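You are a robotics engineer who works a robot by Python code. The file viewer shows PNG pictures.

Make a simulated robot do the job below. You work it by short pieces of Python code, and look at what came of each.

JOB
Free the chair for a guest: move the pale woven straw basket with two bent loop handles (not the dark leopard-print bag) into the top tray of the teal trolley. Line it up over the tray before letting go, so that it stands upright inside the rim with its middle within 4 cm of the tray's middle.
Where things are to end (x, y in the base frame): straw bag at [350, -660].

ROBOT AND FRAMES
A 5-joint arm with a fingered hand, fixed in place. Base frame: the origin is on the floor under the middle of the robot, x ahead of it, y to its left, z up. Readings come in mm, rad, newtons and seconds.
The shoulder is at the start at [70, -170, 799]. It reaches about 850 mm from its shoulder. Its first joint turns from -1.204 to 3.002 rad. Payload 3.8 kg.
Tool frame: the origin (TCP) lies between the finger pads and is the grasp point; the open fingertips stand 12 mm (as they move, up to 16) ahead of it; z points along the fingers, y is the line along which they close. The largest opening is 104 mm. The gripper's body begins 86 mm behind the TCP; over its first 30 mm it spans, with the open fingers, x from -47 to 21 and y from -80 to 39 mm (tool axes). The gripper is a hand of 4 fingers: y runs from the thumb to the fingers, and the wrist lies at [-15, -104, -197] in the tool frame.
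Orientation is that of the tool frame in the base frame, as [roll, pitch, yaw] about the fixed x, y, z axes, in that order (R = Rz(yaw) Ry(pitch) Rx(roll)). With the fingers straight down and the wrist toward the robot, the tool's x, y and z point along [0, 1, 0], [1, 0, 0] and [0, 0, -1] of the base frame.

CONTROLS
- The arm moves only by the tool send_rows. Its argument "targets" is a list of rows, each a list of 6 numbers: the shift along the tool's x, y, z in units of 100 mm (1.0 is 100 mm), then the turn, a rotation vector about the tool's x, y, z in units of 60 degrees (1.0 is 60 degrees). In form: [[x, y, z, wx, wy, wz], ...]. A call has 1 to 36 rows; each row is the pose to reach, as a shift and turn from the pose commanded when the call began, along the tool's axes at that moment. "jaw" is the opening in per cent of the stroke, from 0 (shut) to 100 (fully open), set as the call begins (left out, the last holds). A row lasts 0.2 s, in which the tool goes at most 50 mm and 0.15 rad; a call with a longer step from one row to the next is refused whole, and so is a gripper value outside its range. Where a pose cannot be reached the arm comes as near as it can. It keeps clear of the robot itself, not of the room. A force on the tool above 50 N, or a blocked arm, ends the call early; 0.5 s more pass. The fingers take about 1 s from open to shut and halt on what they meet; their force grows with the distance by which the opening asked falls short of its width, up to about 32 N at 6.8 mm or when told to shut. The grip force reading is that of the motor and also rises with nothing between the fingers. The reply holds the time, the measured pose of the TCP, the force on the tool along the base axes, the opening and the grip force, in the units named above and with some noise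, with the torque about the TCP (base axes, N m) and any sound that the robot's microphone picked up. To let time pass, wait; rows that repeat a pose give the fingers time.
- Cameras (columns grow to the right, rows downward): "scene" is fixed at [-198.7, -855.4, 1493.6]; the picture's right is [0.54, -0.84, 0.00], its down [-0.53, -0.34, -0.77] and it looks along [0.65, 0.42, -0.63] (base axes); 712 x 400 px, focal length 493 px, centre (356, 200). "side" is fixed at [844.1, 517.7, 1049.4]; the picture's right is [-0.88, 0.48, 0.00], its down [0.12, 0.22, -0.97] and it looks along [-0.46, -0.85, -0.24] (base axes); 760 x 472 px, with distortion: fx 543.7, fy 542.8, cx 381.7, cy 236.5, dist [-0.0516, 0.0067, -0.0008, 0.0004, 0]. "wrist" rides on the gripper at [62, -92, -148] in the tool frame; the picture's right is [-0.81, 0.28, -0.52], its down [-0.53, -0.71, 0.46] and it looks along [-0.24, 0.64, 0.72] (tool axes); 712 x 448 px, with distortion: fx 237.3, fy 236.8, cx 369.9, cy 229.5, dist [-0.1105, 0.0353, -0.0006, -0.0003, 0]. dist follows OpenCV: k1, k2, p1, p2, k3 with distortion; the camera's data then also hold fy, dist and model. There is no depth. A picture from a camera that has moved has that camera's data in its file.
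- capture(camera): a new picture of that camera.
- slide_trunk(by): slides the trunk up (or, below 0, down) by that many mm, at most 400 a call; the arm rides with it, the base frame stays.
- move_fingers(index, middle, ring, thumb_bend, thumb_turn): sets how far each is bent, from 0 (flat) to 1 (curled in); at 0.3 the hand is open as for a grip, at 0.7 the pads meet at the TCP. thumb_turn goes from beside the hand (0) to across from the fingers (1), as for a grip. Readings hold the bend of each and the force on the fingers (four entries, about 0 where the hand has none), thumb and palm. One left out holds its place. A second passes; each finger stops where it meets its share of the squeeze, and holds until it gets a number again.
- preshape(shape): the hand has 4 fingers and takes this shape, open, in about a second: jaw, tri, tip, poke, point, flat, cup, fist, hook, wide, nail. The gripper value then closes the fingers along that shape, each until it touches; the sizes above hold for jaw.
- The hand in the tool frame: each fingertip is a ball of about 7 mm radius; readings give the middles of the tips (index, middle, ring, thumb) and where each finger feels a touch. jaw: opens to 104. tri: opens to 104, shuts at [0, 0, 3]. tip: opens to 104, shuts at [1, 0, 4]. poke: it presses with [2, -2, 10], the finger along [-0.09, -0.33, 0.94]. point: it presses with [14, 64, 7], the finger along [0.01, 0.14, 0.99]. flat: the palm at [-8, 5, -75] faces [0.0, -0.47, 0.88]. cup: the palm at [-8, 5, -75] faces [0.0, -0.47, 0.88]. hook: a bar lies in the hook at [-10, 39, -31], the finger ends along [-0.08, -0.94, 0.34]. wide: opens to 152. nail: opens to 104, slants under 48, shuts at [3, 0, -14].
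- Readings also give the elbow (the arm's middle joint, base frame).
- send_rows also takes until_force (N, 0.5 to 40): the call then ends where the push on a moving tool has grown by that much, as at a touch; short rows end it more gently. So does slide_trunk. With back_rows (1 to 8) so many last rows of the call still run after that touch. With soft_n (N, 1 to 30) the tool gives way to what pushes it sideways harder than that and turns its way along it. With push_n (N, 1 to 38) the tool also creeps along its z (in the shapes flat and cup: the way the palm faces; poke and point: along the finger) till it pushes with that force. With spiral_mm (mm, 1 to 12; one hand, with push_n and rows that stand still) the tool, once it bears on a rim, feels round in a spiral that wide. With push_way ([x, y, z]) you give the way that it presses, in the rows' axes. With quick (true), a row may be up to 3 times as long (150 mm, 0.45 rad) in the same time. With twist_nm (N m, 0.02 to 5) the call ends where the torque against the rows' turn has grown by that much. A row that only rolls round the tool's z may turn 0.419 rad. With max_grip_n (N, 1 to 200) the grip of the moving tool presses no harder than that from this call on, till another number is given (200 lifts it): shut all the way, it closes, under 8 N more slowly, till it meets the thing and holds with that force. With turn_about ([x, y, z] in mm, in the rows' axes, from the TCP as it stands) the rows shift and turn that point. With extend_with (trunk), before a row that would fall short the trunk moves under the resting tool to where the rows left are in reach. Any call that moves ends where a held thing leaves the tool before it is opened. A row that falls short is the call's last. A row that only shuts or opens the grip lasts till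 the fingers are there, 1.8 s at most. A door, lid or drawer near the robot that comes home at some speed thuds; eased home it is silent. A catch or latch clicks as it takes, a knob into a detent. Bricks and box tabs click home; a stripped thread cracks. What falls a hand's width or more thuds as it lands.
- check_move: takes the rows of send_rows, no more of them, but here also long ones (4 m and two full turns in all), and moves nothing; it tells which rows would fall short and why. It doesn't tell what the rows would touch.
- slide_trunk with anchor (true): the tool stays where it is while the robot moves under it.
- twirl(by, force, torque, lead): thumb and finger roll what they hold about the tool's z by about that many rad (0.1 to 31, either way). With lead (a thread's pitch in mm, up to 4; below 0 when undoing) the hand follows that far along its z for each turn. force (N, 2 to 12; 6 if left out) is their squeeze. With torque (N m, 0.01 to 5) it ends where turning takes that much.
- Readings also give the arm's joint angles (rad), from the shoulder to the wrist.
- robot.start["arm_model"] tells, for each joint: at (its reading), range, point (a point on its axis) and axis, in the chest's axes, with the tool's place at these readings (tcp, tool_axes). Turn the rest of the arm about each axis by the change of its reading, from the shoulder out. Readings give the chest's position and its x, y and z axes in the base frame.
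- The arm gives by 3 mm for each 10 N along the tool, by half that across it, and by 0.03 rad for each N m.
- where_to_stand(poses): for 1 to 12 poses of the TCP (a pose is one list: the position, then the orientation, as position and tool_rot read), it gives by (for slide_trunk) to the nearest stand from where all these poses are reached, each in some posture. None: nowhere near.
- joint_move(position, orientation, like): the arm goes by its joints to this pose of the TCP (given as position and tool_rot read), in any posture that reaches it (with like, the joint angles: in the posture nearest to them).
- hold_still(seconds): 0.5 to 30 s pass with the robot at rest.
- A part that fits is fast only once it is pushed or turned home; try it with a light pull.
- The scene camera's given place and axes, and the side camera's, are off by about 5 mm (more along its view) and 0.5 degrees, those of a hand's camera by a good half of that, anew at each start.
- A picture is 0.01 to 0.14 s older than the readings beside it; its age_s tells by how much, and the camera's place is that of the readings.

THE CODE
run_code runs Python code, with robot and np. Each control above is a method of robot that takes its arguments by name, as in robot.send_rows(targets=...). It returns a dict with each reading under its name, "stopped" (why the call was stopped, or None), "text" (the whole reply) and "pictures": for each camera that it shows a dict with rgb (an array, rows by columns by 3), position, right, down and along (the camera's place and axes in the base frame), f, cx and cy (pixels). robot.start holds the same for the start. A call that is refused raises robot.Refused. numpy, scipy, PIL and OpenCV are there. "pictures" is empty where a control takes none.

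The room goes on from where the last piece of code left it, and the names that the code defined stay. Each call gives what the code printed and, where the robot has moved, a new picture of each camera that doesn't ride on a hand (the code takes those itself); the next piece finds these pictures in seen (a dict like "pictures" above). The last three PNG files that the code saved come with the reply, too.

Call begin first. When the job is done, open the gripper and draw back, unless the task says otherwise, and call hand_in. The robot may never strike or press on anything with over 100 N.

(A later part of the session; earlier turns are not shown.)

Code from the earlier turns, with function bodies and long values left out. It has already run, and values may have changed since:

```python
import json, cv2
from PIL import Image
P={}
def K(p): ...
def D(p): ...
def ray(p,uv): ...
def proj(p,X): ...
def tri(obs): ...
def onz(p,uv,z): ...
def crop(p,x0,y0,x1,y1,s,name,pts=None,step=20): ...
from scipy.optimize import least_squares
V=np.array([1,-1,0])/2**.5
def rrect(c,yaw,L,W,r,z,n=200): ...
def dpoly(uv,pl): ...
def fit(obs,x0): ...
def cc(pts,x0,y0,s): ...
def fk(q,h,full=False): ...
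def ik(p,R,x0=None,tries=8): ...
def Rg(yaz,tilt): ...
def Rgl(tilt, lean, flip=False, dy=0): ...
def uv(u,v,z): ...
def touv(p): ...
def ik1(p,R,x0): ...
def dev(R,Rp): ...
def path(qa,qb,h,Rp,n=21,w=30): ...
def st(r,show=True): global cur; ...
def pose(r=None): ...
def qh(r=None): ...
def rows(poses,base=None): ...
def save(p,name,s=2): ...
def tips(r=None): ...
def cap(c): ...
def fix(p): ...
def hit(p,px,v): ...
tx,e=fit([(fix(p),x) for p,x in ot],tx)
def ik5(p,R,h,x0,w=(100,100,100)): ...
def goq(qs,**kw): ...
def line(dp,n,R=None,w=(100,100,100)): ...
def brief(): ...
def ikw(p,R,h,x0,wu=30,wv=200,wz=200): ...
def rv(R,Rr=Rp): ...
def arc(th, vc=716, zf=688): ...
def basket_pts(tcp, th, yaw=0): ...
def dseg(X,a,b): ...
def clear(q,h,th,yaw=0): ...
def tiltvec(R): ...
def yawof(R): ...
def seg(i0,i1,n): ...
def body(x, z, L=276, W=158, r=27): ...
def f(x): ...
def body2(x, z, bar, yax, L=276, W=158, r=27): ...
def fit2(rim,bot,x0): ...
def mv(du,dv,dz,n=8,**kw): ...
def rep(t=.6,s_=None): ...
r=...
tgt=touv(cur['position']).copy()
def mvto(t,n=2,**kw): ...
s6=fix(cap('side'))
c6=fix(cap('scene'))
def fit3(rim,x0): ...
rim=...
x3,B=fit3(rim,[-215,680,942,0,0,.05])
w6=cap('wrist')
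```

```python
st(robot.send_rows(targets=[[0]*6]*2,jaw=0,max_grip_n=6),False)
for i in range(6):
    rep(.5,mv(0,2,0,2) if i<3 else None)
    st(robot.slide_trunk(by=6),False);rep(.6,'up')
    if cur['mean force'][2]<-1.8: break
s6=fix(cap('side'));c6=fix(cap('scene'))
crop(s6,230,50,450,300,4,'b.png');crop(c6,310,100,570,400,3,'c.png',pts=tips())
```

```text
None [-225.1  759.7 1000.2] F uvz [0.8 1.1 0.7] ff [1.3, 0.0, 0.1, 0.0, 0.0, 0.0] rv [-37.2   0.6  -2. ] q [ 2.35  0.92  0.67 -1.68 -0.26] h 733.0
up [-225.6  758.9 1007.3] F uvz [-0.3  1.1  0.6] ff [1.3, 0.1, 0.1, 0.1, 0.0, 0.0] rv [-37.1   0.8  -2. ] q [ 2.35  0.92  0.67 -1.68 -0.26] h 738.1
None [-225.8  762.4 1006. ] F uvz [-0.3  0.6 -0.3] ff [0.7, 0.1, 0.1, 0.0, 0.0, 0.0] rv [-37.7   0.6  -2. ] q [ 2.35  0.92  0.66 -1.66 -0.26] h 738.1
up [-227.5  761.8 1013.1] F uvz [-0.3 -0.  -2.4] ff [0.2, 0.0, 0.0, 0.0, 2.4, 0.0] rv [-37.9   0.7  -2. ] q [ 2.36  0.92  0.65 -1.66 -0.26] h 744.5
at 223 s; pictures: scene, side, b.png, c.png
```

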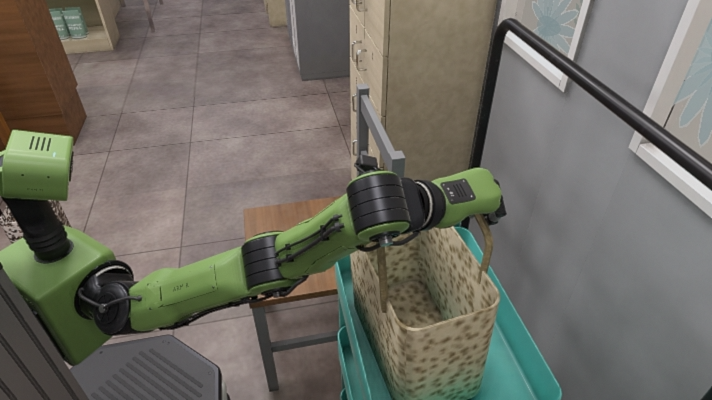

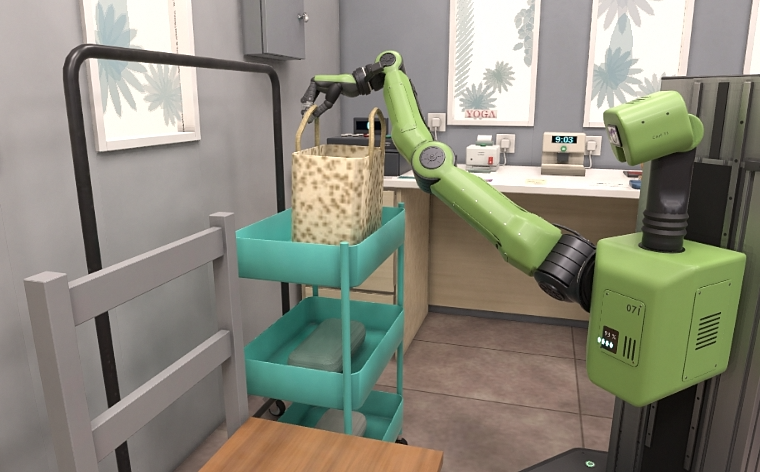

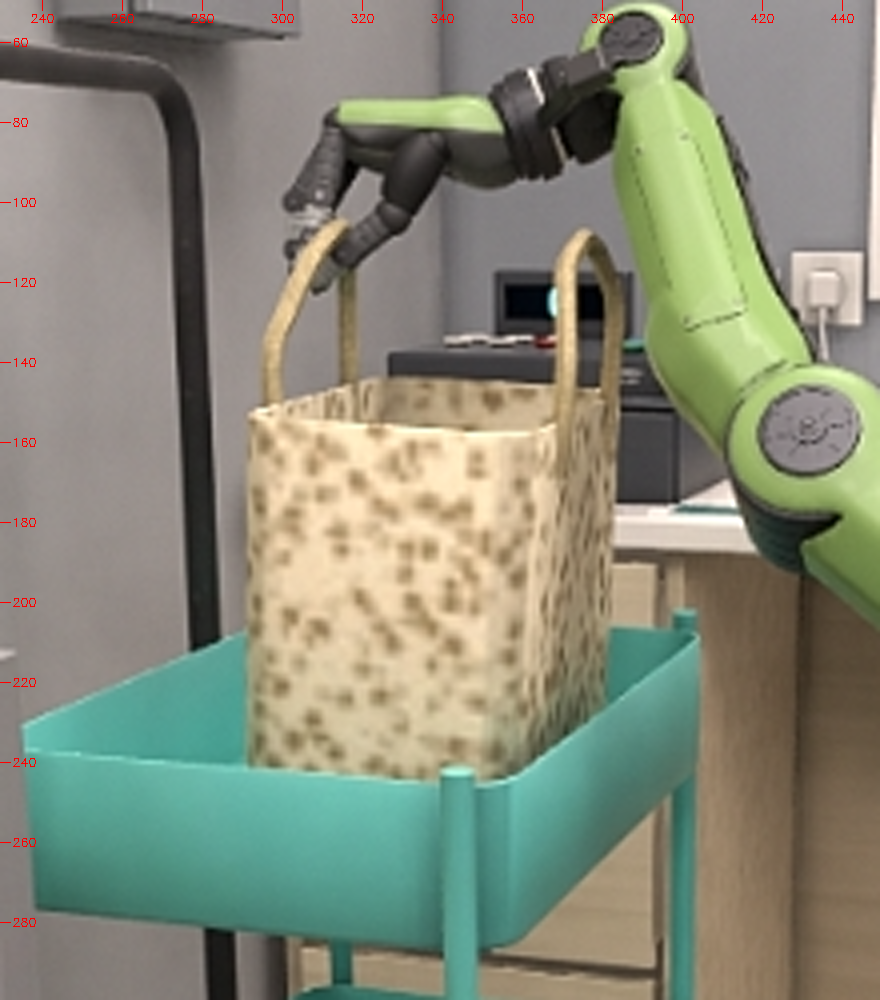

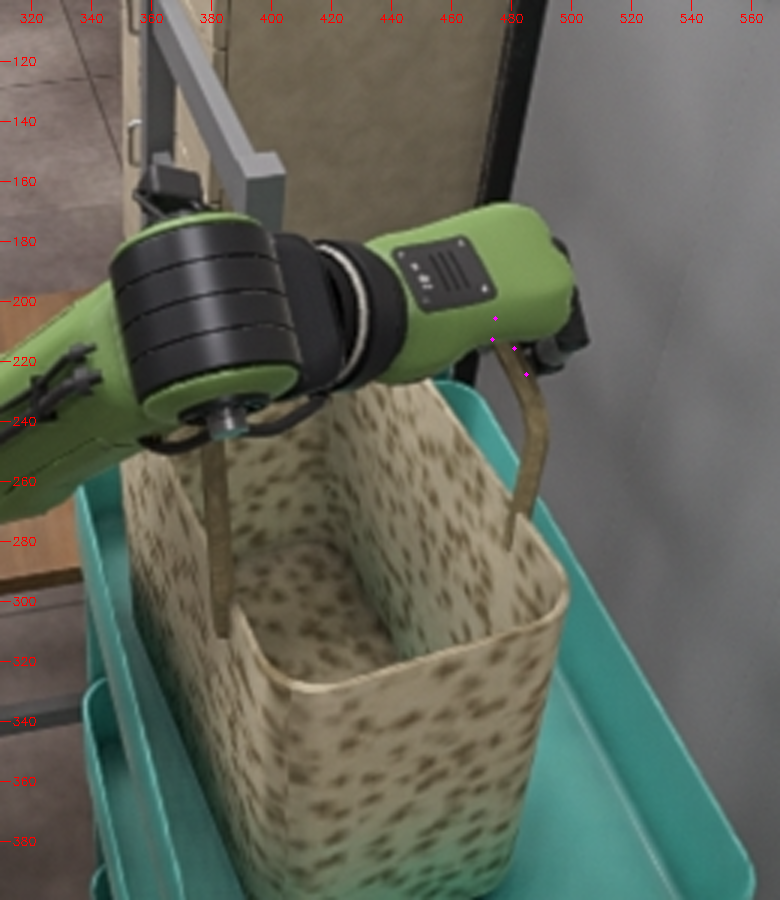

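```python
z0=cur['position'][2]
for i in range(4):
    d=np.array([-225.5,770+8*i,z0+.5])-touv(cur['position'])
    s_=mv(*d,4,until_force=6);rep(.6,s_)
    if s_: break
s6=fix(cap('side'));c6=fix(cap('scene'));w6=cap('wrist')
xg=x3+[0,38,1,0,0,0]
crop(s6,230,50,450,300,4,'b.png');crop(c6,310,100,570,400,3,'c.png');crop(w6,0,200,560,448,2,'a.png',pts=body(xg,0)[::4])
```

```text
None [-226.6  770.3 1015. ] F uvz [-0.2 -0.4 -3.7] ff [0.2, 0.1, 0.0, 0.1, 3.1, 0.0] rv [-38.3   0.6  -1.8] q [ 2.36  0.92  0.62 -1.62 -0.27] h 747.3
None [-224.1  776.2 1011.9] F uvz [-0.7  0.6 -1.4] ff [0.5, 0.1, 0.0, 0.1, 1.2, 0.0] rv [-38.7   0.5  -1.9] q [ 2.37  0.92  0.59 -1.59 -0.28] h 747.3
None [-224.9  786.7 1014.7] F uvz [-0.1  0.1 -3.3] ff [0.6, 0.0, 0.0, 0.0, 3.1, 0.0] rv [-40.4   0.8  -1.8] q [ 2.4   0.92  0.53 -1.52 -0.29] h 747.3
None [-225.7  795.1 1014. ] F uvz [ 0.2 -0.7 -3.1] ff [0.7, 0.1, 0.0, 0.0, 3.1, 0.1] rv [-41.3   0.8  -2. ] q [ 2.4   0.92  0.5  -1.48 -0.3 ] h 747.3
at 232 s; pictures: scene, side, b.png, c.png, a.png
```

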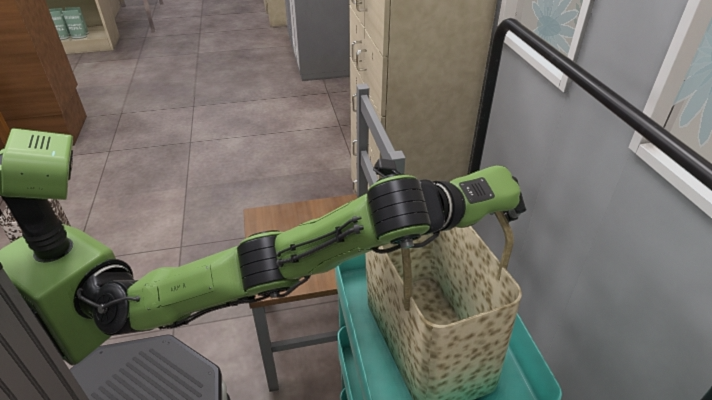

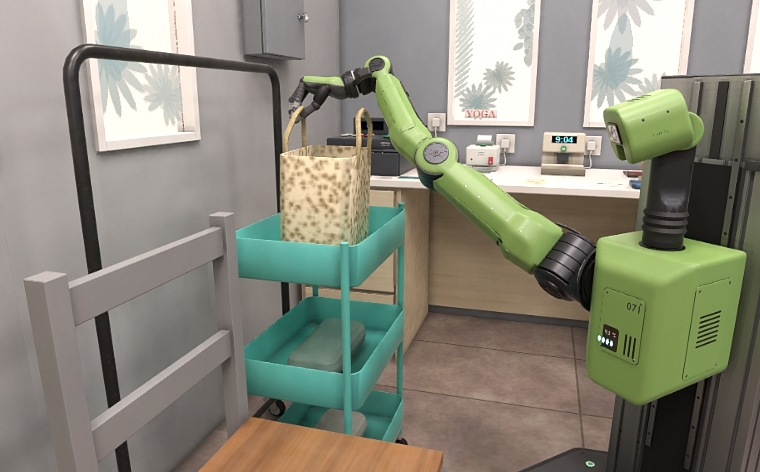

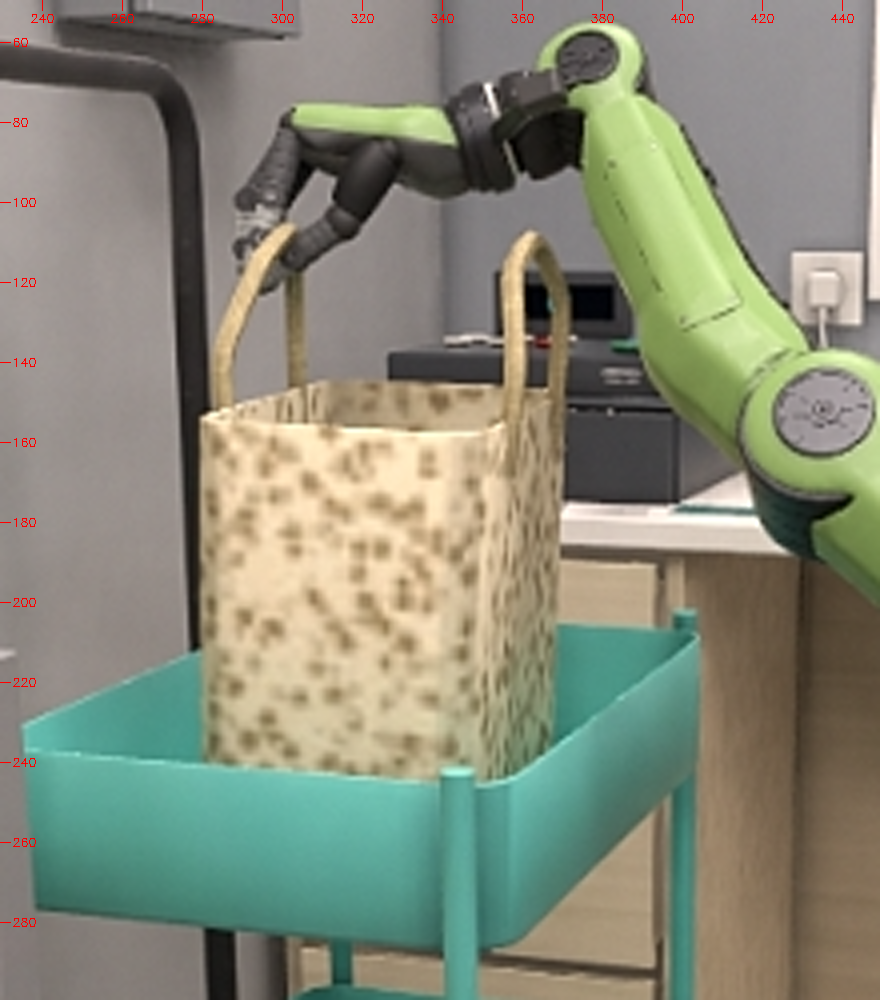

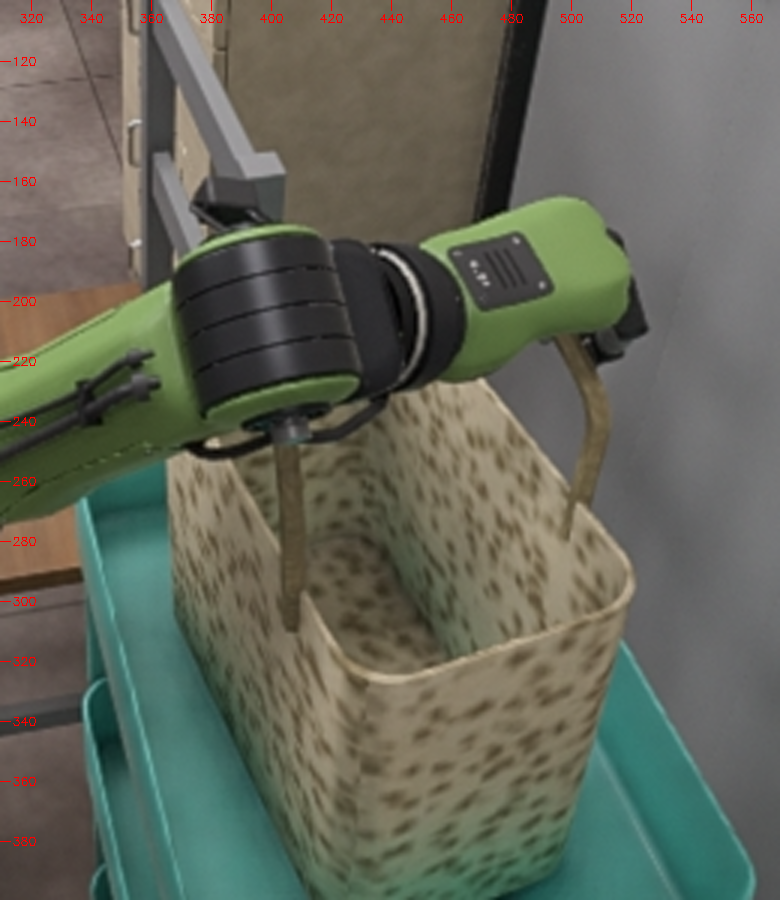

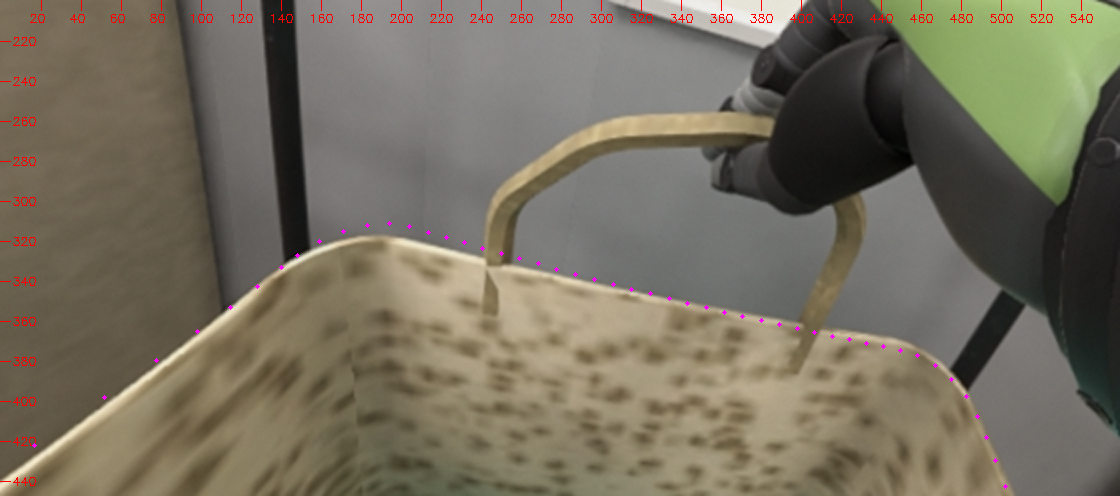

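```python
rep(.6,mv(0,7,-6,4,until_force=6))
rep(1,mv(0,3,-5,4,until_force=6))
s6=fix(cap('side'));c6=fix(cap('scene'));w6=cap('wrist')
crop(s6,230,50,450,300,4,'b.png');crop(c6,310,100,570,400,3,'c.png');crop(w6,0,200,560,448,2,'a.png',pts=body([-220,717,934,0,0,.11],0)[::4])
```

```text
None [-225.2  800.8 1007. ] F uvz [-0.   0.8 -0.3] ff [0.9, 0.0, 0.0, 0.0, 0.7, 0.0] rv [-41.1   0.8  -2.1] q [ 2.41  0.93  0.46 -1.45 -0.31] h 747.3
None [-225.2  804.8 1001.6] F uvz [0.3 0.8 0.7] ff [1.0, 0.0, 0.0, 0.0, 0.1, 0.1] rv [-40.9   0.7  -1.6] q [ 2.41  0.93  0.44 -1.44 -0.32] h 747.3
at 237 s; pictures: scene, side, b.png, c.png, a.png
```

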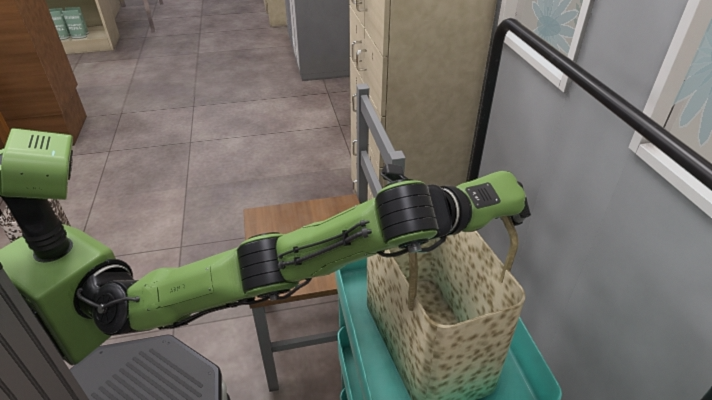

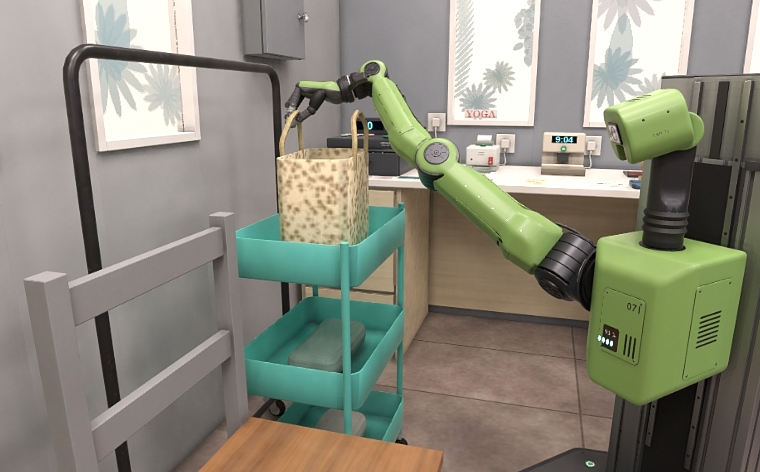

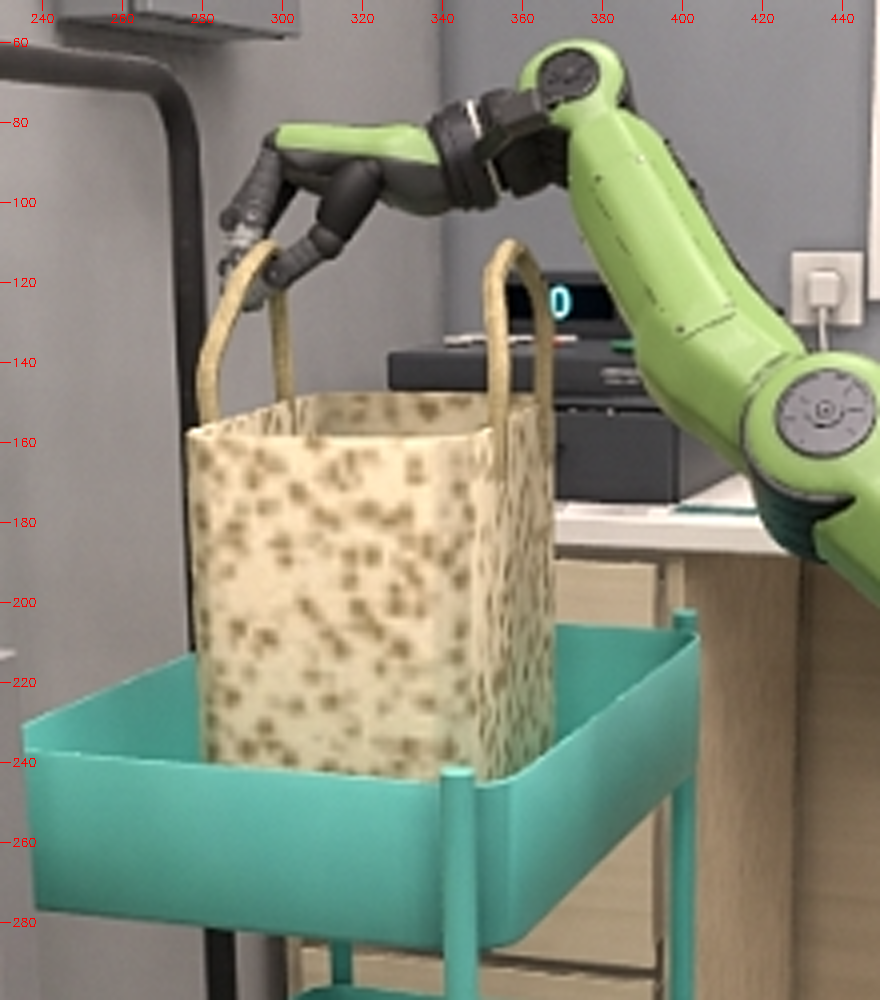

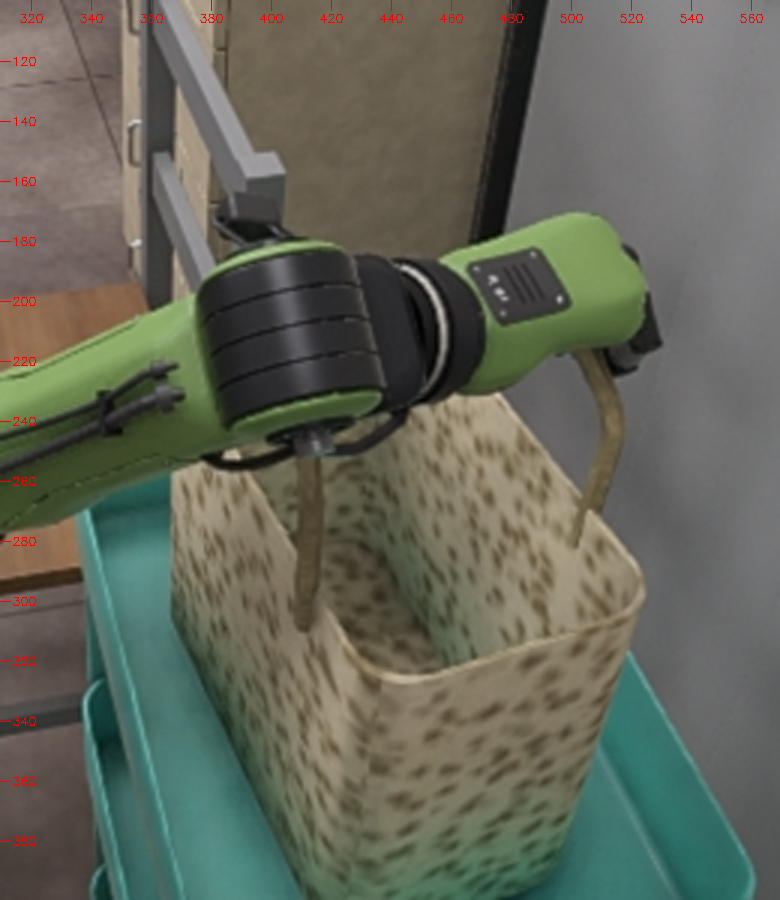

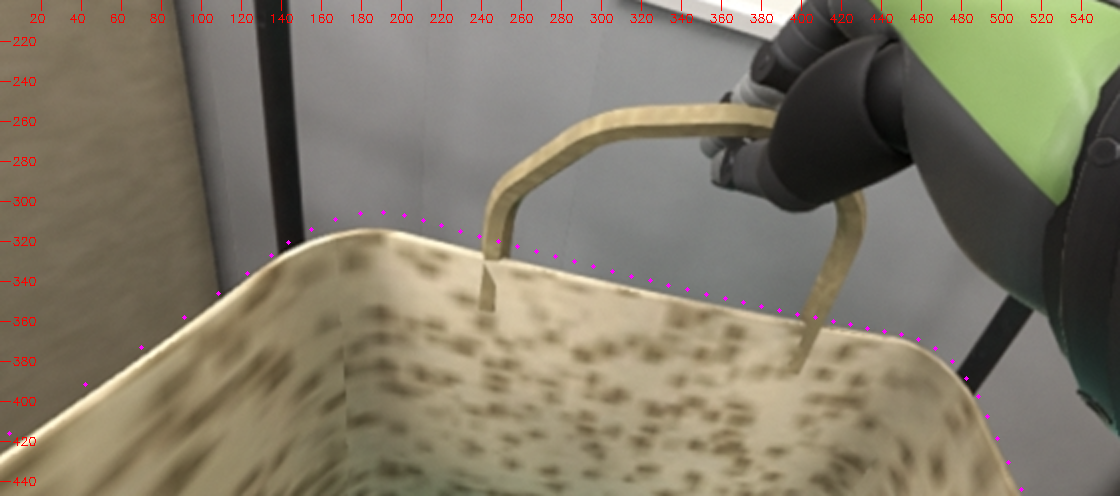

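```python
for j in [20,55,100]:
    st(robot.send_rows(targets=[[0]*6]*3,jaw=j),False);rep(.5,j)
print([touv(t) for t in tips()])
s_=mv(-5,-16,28,6,until_force=3);rep(.5,s_)
if not s_:
    st(robot.slide_trunk(by=70,until_force=3),False);rep(.5,cur['stopped'])
s6=fix(cap('side'))
crop(s6,230,20,450,300,4,'b.png')
```

```text
20 [-225.5  804.8 1001.9] F uvz [ 0.4 -0.3  0.2] ff [0.1, 0.0, 0.0, 0.1, 0.0, 0.0] rv [-40.9   0.7  -1.6] q [ 2.41  0.93  0.44 -1.44 -0.32] h 747.3
55 [-225.5  804.8 1001.9] F uvz [-0.3  0.2 -0.2] ff [0.0, 0.1, 0.0, 0.0, 0.0, 0.0] rv [-40.9   0.7  -1.6] q [ 2.41  0.93  0.44 -1.44 -0.32] h 747.3
100 [-225.5  804.8 1001.9] F uvz [ 0.5  0.2 -0.4] ff [0.0, 0.1, 0.1, 0.0, 0.1, 0.0] rv [-40.9   0.7  -1.6] q [ 2.41  0.93  0.44 -1.44 -0.32] h 747.3
[array([-220.4,  854.8, 1031.9]), array([-236.7,  859.5, 1025.6]), array([-252.6,  860.2, 1024.2]), array([-223.3,  754.5,  971. ])]
None [-230.   788.8 1029.2] F uvz [ 0.2  0.3 -0.2] ff [0.0, 0.1, 0.1, 0.0, 0.1, 0.0] rv [-44.1   0.8  -1.8] q [ 2.44  0.92  0.5  -1.47 -0.33] h 747.3
None [-230.3  788.4 1099.9] F uvz [ 0.3 -0.   0.1] ff [0.0, 0.1, 0.0, 0.1, 0.0, 0.1] rv [-44.2   0.7  -1.9] q [ 2.44  0.92  0.5  -1.46 -0.32] h 815.2
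at 250 s; pictures: scene, side, b.png
```

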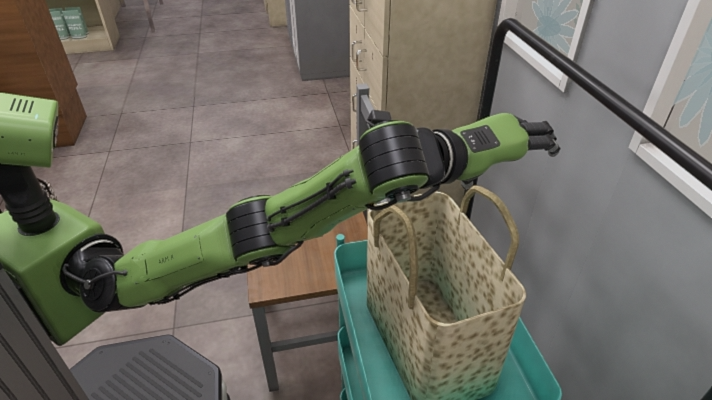

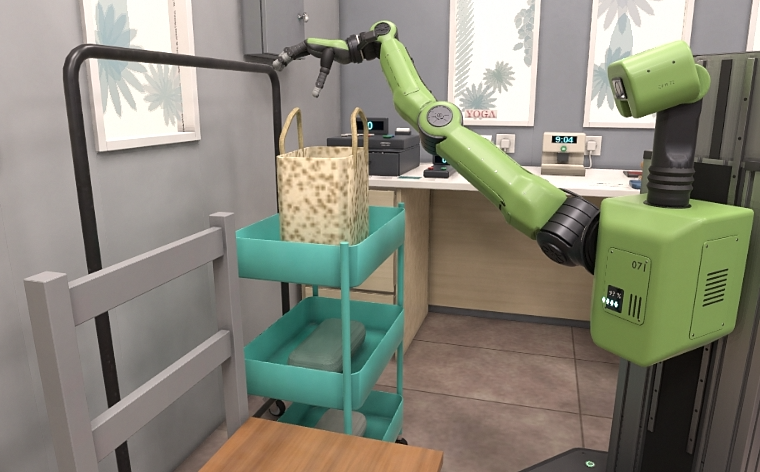

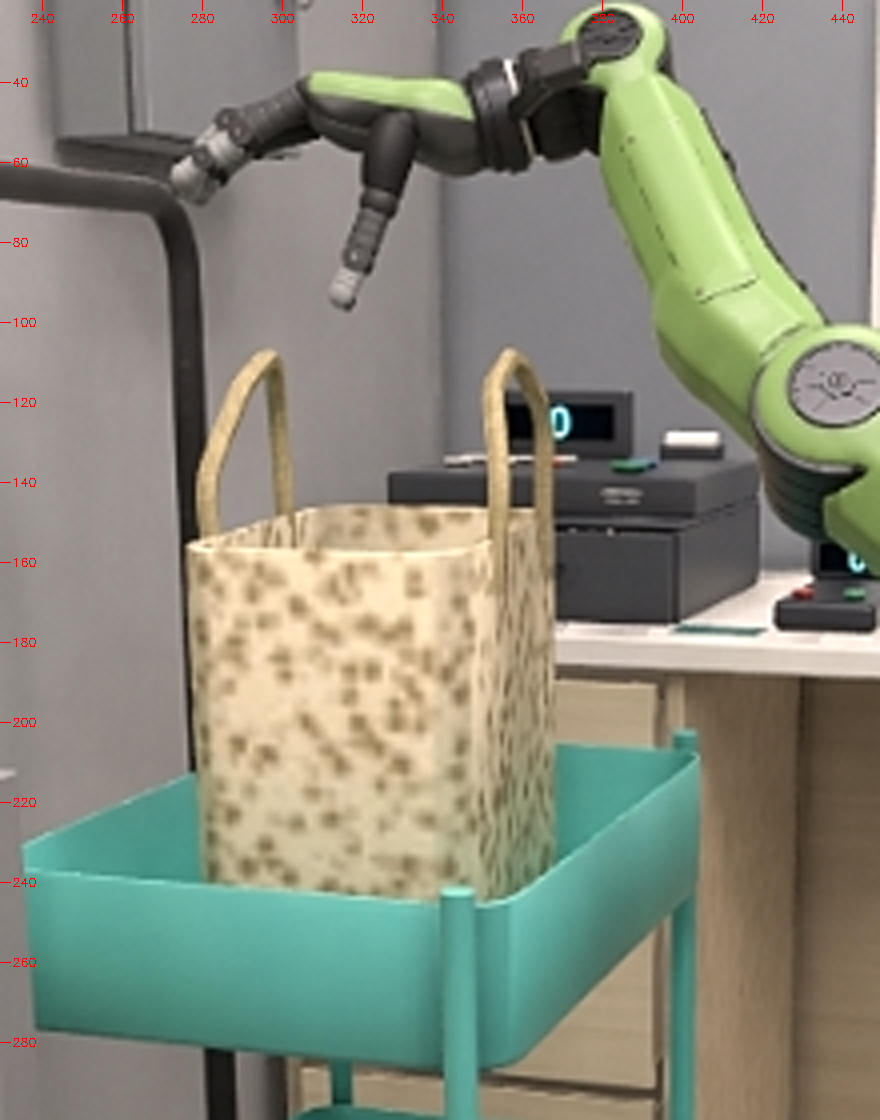

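```python
rep(.5,mv(0,-50,30,8))
st(robot.slide_trunk(by=200),False);rep(3,cur['stopped'])
s7=fix(cap('side'));c7=fix(cap('scene'));w7=cap('wrist')
crop(s7,230,80,450,300,4,'b.png');crop(c7,310,150,570,400,4,'c.png');save(w7,'w.png')
```

```text
None [-230.9  738.3 1129.7] F uvz [ 0. -0. -0.] ff [0.1, 0.1, 0.0, 0.0, 0.0, 0.1] rv [-44.6   0.9  -1.9] q [ 2.42  0.88  0.72 -1.66 -0.29] h 815.3
None [-230.1  739.5 1330.7] F uvz [ 0.  0. -0.] ff [0.1, 0.1, 0.0, 0.1, 0.0, 0.0] rv [-44.7   1.   -2. ] q [ 2.42  0.88  0.72 -1.66 -0.29] h 1014.2
at 260 s; pictures: scene, side, b.png, c.png, w.png
```

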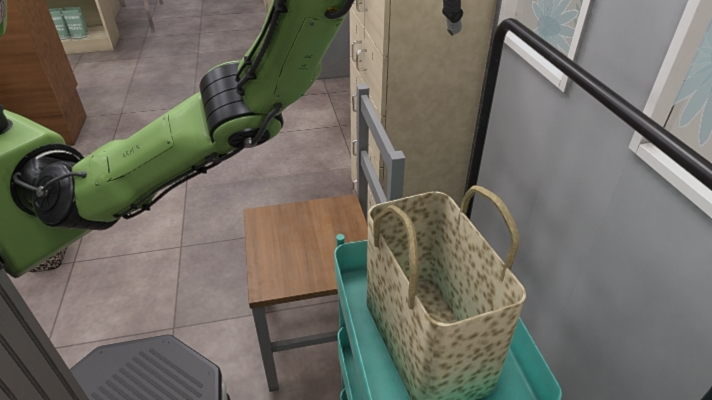

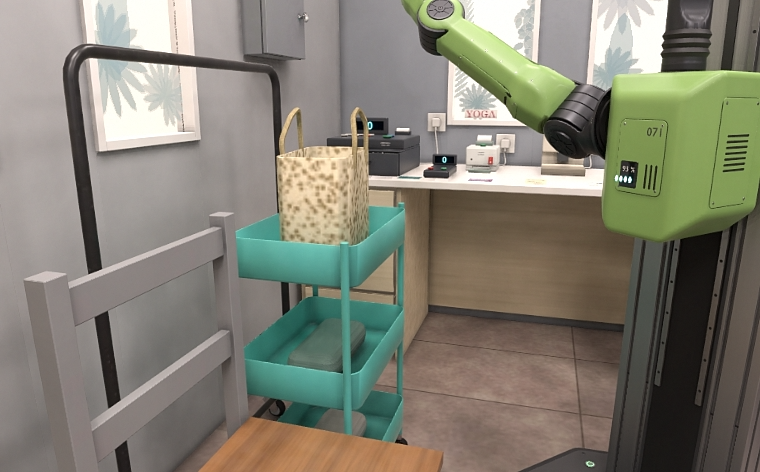

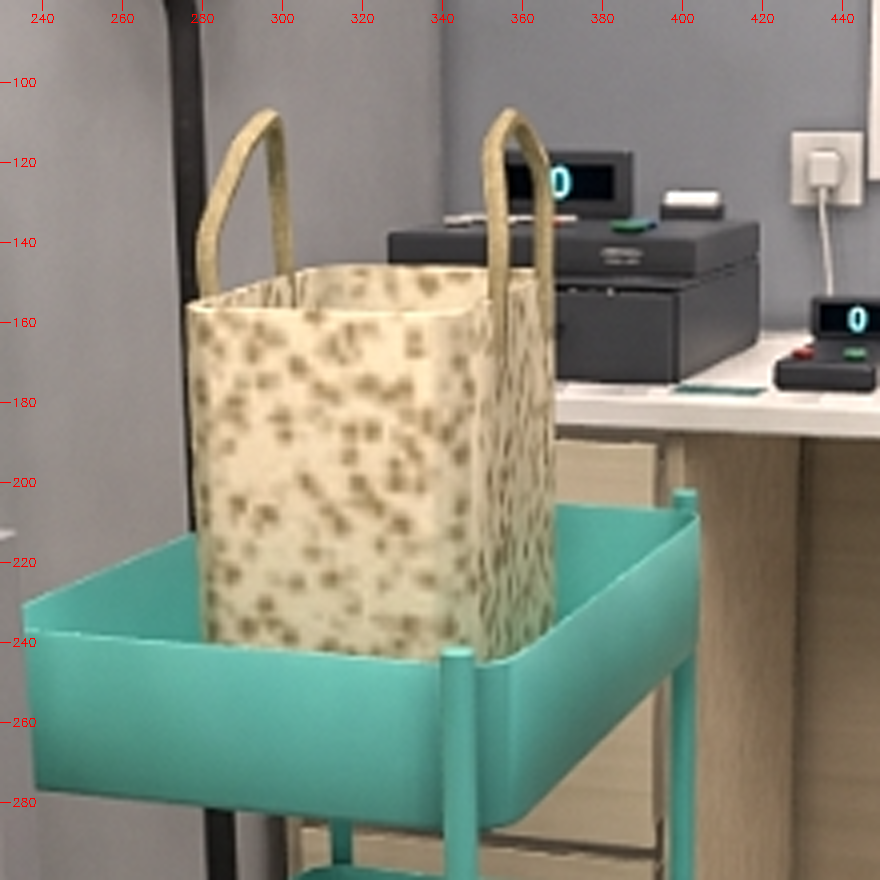

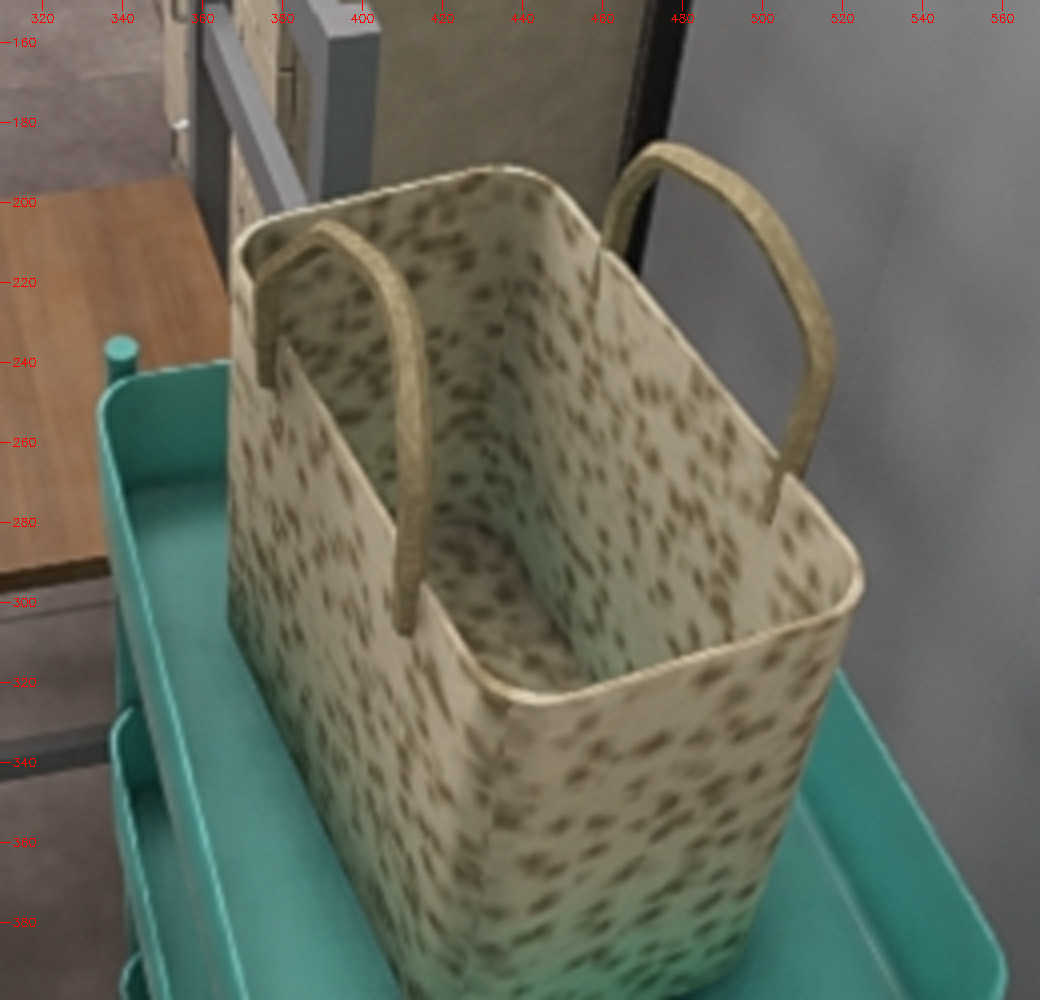

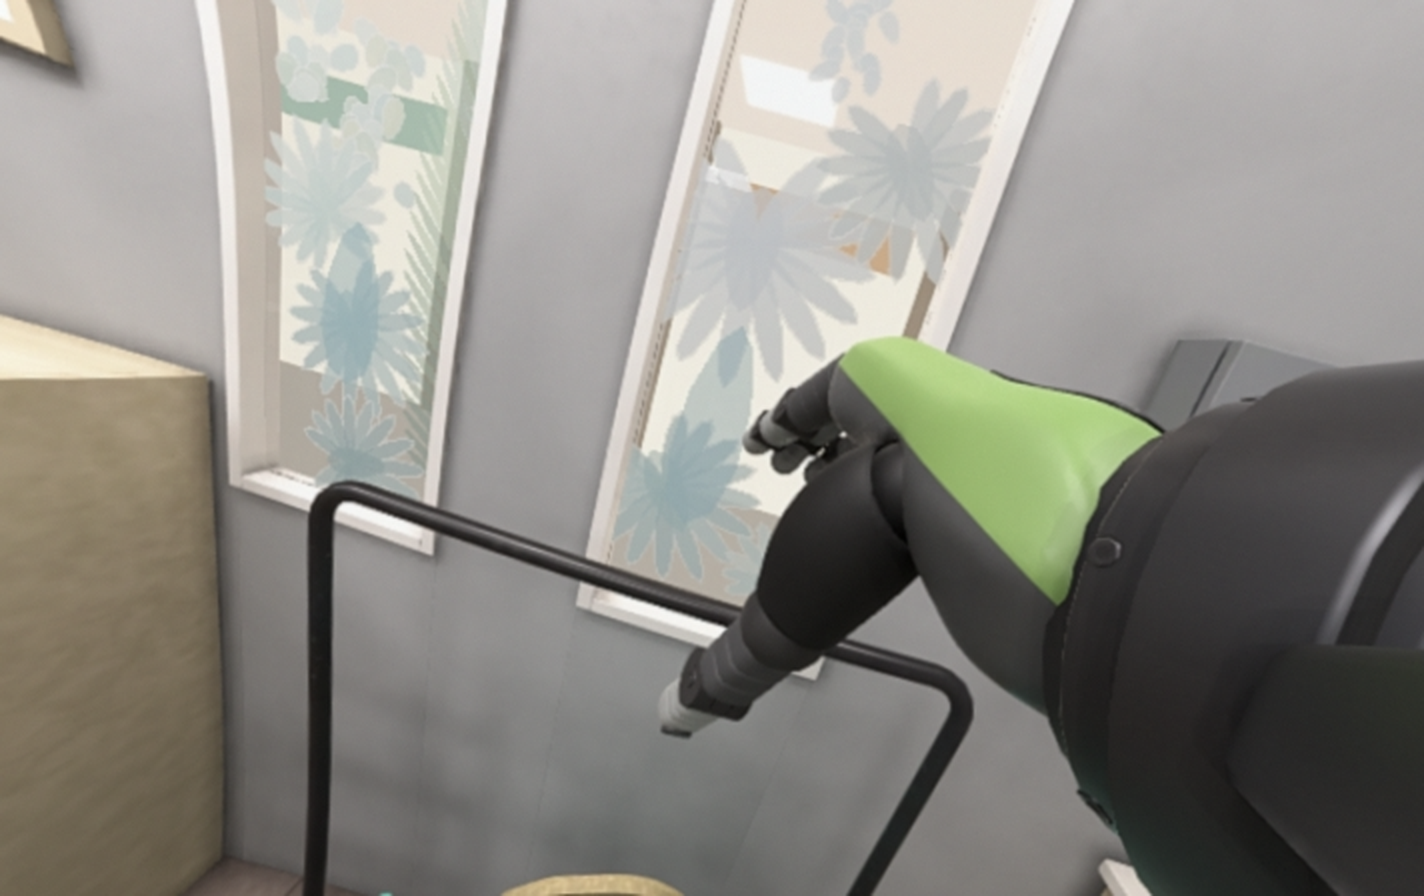

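```python
rim=[(s7,cc([(190,305),(230,309),(330,311),(430,313),(480,305),(535,273),(470,268),(380,264),(320,267),(250,285)],230,80,4)),
     (c7,cc([(237,250),(265,220),(380,191),(500,168),(550,187),(620,265),(720,388),(810,497),(858,570),(835,612),(700,657),(550,700),(490,680),(440,605),(330,420)],310,150,4))]
x7,B=fit3(rim,[-220,715,934,0,0,.1])
c=uv(x7[0],x7[1],0)[:2];print('middle',c,'to target',np.linalg.norm(c-[350,-660]),'to measured tray middle',np.linalg.norm(c-tx[:2]))
a=np.hstack([P['scene']['rgb'],c7['rgb']]);b=cv2.absdiff(P['side']['rgb'],s7['rgb'])
Image.fromarray(a).save('a.png');Image.fromarray(np.clip(b.astype(int)*3,0,255).astype('uint8')).save('b.png')
```

```text
rim centre [-221.981  713.147  935.588] angles [-1.084 -0.359  7.767] res 0.514717707437175 bottom centre [-224.2  708.6  681.6] v range 618.0 799.0
middle [ 347.306 -661.235] to target 2.9634027219898513 to measured tray middle 4.949508057807673
at 260 s; pictures: a.png, b.png
```

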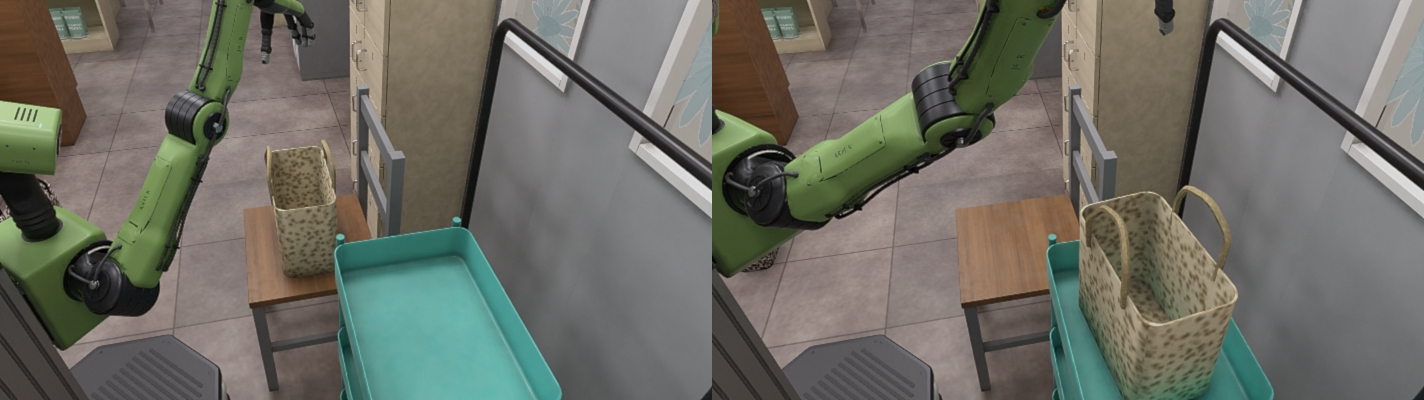

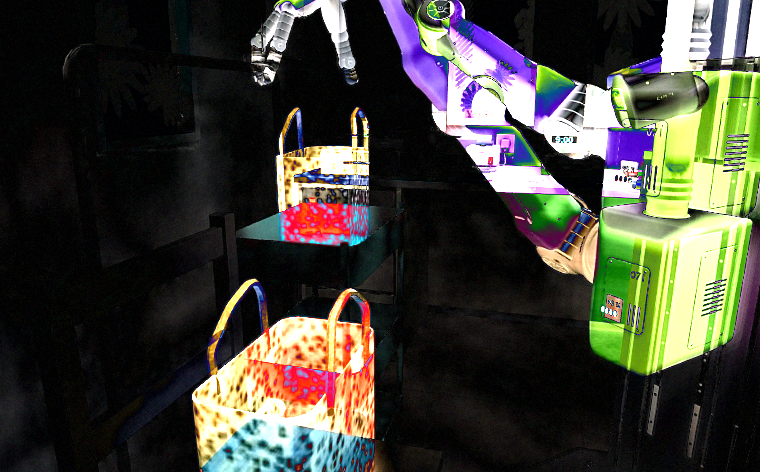

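Request:
hand_in()

```text
Handed in.
```

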